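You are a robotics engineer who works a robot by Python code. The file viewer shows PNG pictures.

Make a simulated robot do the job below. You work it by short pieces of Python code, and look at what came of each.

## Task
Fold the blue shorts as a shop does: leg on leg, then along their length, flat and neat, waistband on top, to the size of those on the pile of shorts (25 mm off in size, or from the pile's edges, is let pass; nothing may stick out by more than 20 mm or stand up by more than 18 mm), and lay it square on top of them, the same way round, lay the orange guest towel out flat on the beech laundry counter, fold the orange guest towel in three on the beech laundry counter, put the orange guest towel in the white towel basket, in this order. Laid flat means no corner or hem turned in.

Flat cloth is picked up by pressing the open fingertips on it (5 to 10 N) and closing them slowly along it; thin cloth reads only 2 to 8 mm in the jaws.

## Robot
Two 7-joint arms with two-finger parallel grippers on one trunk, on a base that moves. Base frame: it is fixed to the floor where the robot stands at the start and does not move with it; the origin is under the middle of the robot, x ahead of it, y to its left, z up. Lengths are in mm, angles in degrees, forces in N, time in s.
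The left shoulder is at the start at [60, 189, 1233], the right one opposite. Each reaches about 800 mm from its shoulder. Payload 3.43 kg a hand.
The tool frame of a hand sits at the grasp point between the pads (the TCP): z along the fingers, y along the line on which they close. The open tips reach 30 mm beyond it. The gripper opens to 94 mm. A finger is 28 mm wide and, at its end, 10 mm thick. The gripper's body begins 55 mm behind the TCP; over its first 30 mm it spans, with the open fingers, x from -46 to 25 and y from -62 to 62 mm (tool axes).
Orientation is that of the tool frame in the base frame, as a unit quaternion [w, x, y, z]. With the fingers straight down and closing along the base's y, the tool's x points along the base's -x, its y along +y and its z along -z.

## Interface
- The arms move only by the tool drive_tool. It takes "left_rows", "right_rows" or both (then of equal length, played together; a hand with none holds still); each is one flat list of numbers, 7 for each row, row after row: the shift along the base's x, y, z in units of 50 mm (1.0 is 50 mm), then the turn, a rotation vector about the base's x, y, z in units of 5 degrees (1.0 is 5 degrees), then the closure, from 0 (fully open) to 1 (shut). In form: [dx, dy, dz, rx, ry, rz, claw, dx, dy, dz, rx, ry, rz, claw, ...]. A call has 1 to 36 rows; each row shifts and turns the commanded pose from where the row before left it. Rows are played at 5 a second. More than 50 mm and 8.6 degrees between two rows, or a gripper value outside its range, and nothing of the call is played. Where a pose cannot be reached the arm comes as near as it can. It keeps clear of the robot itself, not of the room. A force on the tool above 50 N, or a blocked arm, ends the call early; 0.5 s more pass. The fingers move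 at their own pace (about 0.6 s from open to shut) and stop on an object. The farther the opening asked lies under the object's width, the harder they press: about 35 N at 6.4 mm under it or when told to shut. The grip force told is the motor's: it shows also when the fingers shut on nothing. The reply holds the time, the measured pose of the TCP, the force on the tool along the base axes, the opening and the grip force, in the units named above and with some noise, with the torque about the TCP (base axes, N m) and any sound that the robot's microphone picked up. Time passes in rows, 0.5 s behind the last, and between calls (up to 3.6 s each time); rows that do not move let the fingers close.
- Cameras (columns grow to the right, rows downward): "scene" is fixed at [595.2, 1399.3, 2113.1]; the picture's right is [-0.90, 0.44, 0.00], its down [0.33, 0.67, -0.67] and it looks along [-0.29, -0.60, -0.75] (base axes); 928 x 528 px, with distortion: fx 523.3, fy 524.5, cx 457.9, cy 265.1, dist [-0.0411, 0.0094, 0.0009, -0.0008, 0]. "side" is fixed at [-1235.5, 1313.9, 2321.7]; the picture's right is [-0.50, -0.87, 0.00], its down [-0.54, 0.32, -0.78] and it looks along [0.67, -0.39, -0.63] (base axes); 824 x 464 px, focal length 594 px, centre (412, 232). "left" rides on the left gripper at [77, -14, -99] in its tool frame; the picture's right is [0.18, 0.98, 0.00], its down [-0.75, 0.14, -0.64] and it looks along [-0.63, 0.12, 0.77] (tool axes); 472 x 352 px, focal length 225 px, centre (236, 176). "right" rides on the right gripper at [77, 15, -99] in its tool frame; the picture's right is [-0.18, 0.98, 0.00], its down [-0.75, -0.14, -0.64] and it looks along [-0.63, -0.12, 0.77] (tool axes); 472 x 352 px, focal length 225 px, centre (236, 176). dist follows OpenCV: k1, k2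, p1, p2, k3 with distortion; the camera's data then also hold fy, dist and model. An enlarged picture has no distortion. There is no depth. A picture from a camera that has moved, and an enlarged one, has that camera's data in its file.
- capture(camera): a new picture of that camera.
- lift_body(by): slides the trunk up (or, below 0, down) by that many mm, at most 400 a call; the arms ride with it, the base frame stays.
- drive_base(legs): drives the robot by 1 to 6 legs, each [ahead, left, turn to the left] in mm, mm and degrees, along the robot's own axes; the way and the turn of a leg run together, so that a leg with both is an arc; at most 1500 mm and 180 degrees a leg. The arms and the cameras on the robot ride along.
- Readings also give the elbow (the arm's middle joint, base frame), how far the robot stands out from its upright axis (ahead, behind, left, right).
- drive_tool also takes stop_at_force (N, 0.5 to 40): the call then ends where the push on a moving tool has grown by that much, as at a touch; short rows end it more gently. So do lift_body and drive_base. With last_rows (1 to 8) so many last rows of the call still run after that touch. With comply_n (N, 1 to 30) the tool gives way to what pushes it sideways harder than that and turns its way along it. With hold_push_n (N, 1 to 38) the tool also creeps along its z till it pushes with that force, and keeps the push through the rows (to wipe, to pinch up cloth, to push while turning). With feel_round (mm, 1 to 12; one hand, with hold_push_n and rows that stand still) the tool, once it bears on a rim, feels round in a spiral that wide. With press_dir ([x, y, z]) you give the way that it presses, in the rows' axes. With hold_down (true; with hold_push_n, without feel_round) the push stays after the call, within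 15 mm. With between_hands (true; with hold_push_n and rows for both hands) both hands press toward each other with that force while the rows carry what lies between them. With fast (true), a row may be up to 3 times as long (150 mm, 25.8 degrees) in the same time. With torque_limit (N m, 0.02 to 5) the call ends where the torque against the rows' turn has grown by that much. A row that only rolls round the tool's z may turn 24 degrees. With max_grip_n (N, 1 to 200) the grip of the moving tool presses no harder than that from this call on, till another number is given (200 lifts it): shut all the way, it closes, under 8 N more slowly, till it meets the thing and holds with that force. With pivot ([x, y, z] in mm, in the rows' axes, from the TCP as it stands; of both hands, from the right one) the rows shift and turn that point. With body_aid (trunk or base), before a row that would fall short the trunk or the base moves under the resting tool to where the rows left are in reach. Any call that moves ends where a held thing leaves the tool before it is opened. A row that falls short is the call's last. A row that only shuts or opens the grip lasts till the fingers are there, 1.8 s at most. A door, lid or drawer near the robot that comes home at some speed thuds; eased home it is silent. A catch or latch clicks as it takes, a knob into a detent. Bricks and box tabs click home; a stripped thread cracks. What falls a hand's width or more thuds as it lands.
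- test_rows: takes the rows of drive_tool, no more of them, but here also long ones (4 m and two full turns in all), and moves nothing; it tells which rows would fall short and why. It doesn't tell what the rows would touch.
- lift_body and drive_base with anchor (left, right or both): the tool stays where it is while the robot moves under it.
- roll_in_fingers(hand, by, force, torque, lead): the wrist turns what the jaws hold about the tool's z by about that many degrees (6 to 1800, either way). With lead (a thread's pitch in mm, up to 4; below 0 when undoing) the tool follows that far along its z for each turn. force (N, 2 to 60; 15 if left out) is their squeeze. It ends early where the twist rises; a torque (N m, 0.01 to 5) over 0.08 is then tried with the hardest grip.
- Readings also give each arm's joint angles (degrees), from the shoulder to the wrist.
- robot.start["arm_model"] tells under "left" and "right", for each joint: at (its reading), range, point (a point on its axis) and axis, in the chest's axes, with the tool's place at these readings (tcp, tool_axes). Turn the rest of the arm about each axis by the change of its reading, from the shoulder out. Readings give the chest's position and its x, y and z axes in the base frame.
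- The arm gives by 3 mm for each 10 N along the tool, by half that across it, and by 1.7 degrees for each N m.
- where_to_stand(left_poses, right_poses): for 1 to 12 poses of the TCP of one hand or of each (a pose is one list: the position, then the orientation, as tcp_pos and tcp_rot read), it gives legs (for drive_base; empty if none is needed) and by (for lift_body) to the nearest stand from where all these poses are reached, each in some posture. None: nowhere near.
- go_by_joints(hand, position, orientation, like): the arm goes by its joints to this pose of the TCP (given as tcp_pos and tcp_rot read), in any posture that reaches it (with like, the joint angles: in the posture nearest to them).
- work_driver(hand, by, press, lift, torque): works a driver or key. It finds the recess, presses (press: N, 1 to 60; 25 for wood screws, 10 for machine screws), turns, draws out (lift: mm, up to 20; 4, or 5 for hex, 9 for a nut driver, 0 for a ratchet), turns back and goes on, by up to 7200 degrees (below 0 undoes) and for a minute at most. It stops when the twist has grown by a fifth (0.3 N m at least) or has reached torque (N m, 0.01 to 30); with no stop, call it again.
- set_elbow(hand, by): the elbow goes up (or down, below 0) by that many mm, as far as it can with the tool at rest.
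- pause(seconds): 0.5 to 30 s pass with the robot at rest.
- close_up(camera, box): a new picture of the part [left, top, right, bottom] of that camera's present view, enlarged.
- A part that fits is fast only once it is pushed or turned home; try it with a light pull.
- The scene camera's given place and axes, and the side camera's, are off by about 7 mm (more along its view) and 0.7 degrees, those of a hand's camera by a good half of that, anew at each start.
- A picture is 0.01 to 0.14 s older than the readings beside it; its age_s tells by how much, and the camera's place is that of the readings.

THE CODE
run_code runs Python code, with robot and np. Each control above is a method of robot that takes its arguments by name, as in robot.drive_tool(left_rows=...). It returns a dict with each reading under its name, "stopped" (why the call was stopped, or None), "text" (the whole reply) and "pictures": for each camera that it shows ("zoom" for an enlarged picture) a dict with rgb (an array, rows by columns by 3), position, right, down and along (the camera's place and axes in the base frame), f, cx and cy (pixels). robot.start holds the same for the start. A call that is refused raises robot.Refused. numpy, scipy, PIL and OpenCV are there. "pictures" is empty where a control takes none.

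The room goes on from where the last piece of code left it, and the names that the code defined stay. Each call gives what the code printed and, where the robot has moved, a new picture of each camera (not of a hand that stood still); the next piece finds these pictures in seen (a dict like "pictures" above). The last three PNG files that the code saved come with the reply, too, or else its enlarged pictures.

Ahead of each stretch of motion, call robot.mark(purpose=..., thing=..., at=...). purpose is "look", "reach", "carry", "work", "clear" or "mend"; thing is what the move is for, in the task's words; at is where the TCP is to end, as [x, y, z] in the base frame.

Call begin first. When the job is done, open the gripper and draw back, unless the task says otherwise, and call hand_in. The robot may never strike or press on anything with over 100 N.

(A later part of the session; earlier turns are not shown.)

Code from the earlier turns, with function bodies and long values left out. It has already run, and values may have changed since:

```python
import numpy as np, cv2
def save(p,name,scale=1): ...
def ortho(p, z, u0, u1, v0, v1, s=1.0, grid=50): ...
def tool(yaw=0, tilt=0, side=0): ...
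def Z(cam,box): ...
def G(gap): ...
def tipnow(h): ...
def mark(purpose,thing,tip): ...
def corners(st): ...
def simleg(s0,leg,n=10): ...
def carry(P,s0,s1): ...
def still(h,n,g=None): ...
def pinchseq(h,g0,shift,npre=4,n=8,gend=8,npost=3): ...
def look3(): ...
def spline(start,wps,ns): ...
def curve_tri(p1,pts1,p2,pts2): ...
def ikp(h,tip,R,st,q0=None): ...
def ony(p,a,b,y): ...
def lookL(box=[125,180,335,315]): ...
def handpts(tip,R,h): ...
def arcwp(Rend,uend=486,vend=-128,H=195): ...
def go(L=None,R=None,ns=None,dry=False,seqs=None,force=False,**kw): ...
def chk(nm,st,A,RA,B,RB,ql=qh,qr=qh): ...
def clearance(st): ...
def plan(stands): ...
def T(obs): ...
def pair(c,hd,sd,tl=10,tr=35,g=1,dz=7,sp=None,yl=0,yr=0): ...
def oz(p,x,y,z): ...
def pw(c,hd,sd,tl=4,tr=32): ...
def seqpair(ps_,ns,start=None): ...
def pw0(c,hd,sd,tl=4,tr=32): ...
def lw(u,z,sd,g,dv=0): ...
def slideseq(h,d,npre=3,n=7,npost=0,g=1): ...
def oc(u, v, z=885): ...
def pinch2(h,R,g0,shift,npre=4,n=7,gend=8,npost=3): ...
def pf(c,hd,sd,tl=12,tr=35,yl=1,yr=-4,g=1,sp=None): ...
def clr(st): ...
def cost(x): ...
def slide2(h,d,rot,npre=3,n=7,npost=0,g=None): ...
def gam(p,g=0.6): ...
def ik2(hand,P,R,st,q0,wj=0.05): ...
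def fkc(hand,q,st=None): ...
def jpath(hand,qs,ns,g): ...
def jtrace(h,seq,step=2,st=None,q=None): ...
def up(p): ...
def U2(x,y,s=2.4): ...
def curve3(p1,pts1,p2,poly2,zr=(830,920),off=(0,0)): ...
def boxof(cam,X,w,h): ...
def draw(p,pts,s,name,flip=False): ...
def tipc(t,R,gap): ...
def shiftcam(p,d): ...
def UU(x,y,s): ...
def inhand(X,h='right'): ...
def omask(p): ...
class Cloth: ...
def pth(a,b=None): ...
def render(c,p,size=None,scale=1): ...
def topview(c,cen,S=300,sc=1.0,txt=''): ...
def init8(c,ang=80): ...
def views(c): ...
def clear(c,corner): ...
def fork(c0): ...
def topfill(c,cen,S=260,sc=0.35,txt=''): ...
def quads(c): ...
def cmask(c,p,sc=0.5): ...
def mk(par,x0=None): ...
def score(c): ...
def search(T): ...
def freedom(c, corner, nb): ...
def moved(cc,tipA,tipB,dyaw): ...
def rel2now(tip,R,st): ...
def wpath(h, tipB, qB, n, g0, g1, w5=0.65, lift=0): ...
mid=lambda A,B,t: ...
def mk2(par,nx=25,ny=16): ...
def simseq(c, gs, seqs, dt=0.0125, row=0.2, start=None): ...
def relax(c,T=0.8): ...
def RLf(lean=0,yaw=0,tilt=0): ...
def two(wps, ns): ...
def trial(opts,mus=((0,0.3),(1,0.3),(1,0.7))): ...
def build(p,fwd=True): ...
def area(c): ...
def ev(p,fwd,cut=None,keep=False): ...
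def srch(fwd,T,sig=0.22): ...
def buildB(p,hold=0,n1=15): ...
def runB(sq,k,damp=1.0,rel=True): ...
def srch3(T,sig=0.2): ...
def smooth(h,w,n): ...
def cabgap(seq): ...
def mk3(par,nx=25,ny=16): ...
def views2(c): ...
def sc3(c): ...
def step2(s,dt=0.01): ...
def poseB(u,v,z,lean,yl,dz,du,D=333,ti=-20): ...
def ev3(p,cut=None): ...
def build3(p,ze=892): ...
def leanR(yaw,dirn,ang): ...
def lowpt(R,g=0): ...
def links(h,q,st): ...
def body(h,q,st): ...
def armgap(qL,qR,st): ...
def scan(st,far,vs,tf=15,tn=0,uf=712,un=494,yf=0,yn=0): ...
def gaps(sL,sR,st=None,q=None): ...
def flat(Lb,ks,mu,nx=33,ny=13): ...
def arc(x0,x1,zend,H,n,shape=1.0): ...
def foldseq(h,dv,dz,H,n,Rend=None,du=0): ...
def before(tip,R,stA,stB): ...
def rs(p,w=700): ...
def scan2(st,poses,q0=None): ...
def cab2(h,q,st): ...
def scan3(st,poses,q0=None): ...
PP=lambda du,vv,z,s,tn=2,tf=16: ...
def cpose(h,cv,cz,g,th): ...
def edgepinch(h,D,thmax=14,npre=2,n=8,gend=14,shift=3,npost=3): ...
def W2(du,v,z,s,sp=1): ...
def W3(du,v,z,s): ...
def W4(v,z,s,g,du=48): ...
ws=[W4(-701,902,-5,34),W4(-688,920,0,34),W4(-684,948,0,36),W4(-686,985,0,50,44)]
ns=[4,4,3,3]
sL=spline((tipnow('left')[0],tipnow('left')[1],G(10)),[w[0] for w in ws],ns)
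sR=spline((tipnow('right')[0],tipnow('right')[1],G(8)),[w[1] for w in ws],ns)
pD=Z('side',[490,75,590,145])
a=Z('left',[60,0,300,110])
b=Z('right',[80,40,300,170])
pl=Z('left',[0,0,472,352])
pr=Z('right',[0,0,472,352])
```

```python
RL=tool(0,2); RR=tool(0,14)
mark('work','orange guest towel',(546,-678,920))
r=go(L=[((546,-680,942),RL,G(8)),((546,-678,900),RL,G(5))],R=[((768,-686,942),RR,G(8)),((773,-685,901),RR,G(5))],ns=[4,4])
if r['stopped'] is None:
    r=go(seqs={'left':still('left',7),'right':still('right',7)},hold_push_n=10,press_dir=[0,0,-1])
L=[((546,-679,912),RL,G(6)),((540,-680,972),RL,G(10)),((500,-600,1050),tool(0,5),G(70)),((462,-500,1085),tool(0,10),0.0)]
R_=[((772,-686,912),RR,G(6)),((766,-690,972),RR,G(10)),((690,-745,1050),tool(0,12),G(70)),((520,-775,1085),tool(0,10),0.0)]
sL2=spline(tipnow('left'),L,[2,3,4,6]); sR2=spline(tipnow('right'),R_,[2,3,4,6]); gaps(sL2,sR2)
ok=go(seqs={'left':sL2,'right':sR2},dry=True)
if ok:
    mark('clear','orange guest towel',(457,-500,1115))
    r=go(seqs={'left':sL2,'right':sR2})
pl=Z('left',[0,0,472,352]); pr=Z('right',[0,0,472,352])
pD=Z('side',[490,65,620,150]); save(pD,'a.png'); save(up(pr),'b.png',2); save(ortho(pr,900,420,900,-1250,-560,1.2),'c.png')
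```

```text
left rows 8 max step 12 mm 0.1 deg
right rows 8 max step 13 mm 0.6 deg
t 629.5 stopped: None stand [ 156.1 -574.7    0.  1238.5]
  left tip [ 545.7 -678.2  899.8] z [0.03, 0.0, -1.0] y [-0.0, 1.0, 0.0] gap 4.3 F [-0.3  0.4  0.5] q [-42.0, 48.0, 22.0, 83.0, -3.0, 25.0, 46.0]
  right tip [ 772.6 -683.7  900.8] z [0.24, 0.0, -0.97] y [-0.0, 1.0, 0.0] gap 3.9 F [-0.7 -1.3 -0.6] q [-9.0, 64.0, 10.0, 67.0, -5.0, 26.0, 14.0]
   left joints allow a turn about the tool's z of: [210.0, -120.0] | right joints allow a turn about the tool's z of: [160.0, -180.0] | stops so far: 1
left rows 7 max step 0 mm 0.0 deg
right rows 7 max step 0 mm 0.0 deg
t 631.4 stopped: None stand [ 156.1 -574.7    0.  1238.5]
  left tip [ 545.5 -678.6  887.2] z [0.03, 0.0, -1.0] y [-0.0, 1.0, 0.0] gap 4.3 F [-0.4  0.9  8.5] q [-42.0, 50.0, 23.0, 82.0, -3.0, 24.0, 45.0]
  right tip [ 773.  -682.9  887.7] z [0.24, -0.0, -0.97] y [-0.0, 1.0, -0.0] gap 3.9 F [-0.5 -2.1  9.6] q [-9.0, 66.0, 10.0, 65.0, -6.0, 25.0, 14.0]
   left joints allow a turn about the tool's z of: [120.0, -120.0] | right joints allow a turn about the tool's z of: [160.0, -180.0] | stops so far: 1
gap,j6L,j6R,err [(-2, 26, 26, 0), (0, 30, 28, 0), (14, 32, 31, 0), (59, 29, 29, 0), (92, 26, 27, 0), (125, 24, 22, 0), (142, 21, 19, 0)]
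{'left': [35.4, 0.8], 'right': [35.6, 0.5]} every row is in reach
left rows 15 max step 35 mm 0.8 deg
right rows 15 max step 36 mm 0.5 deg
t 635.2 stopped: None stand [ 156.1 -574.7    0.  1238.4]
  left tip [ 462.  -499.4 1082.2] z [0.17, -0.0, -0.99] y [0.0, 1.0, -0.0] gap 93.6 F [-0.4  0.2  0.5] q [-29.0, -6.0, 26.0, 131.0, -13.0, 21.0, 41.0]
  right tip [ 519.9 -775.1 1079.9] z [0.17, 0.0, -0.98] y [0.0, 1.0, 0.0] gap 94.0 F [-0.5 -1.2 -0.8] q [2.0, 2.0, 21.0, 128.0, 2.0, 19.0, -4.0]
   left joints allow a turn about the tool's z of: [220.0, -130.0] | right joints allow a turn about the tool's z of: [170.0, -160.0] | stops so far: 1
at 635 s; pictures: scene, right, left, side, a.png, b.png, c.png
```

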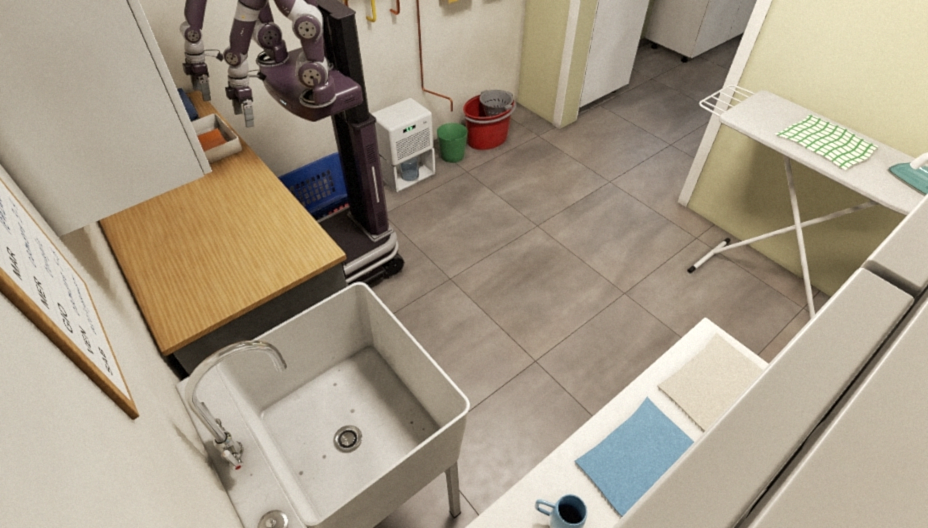

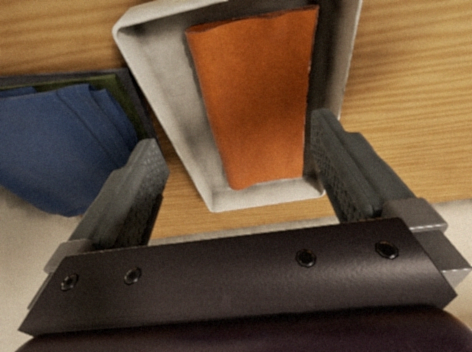

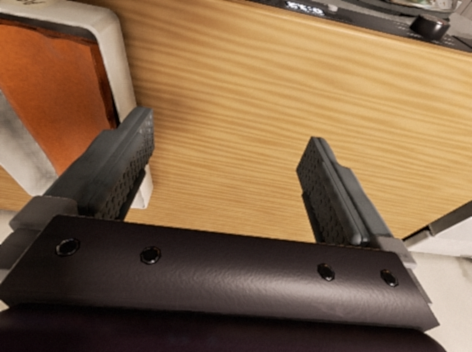

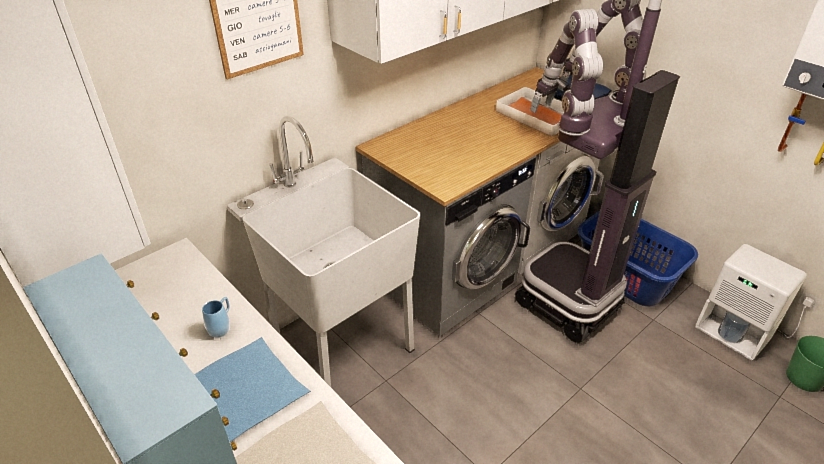

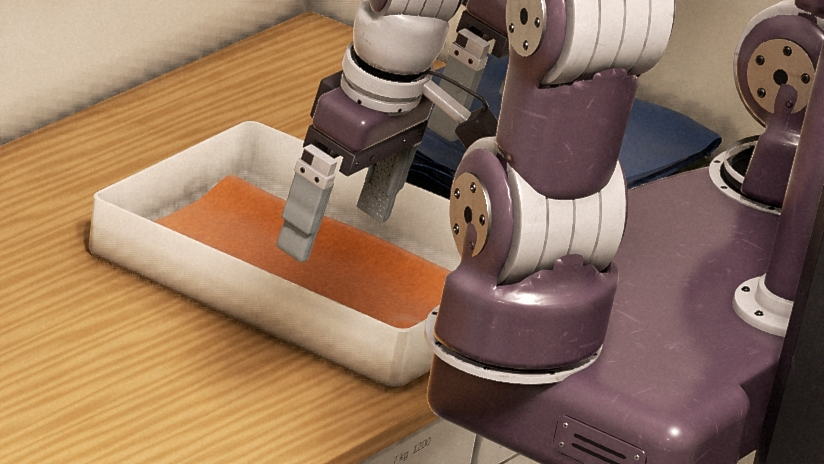

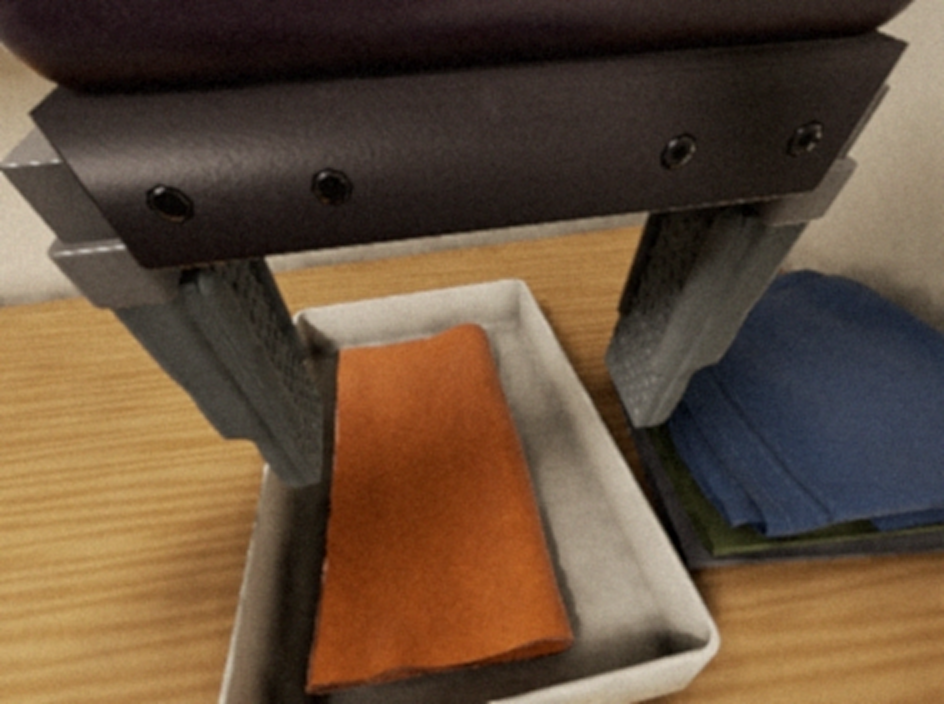

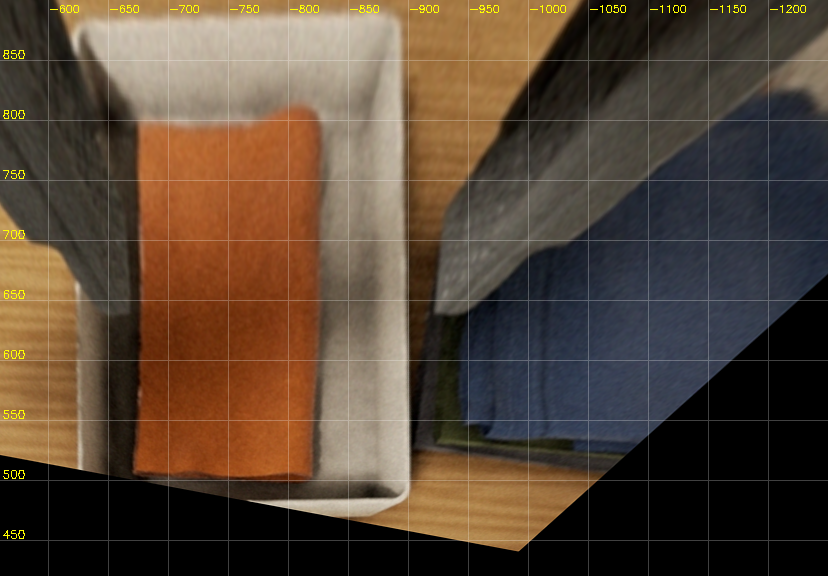

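```python
pr=Z('right',[0,0,472,352]); a=ortho(pr,940,420,900,-1250,-560,1.2)
ps=Z('scene',[165,80,245,150]); save(a,'a.png'); save(gam(ps,0.7),'b.png'); save(gam(up(Z('right',[0,50,180,230])),0.6),'c.png',2)
```

```text
at 635 s; pictures: a.png, b.png, c.png
```

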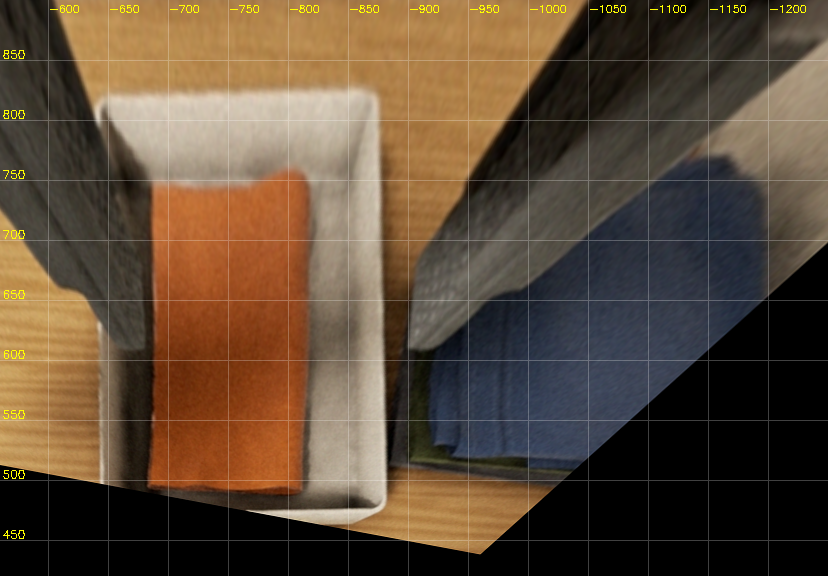

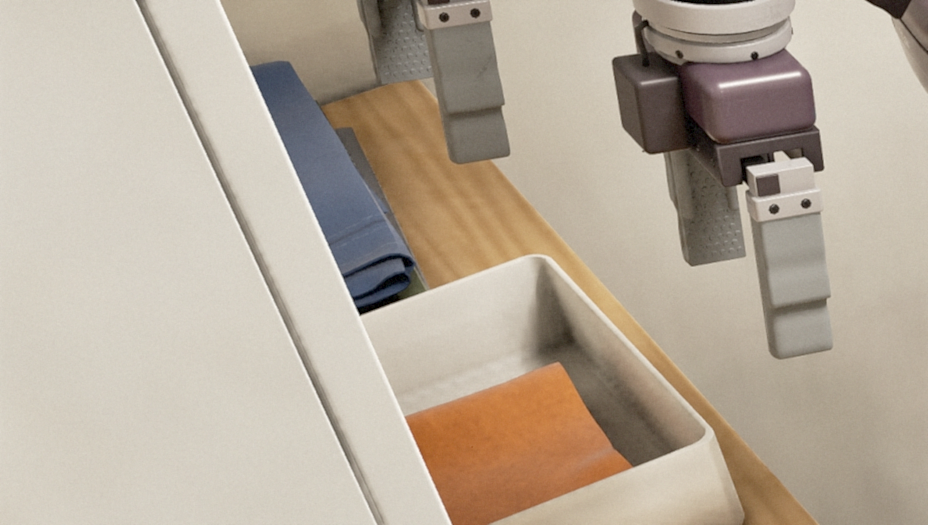

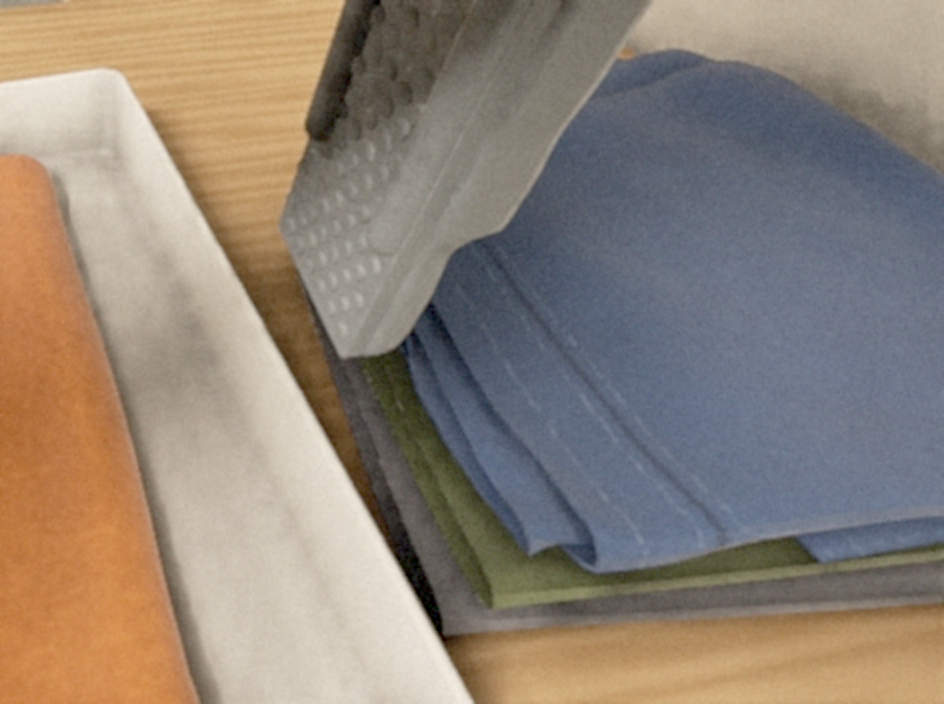

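Request:
hand_in()

```text
Handed in.
```

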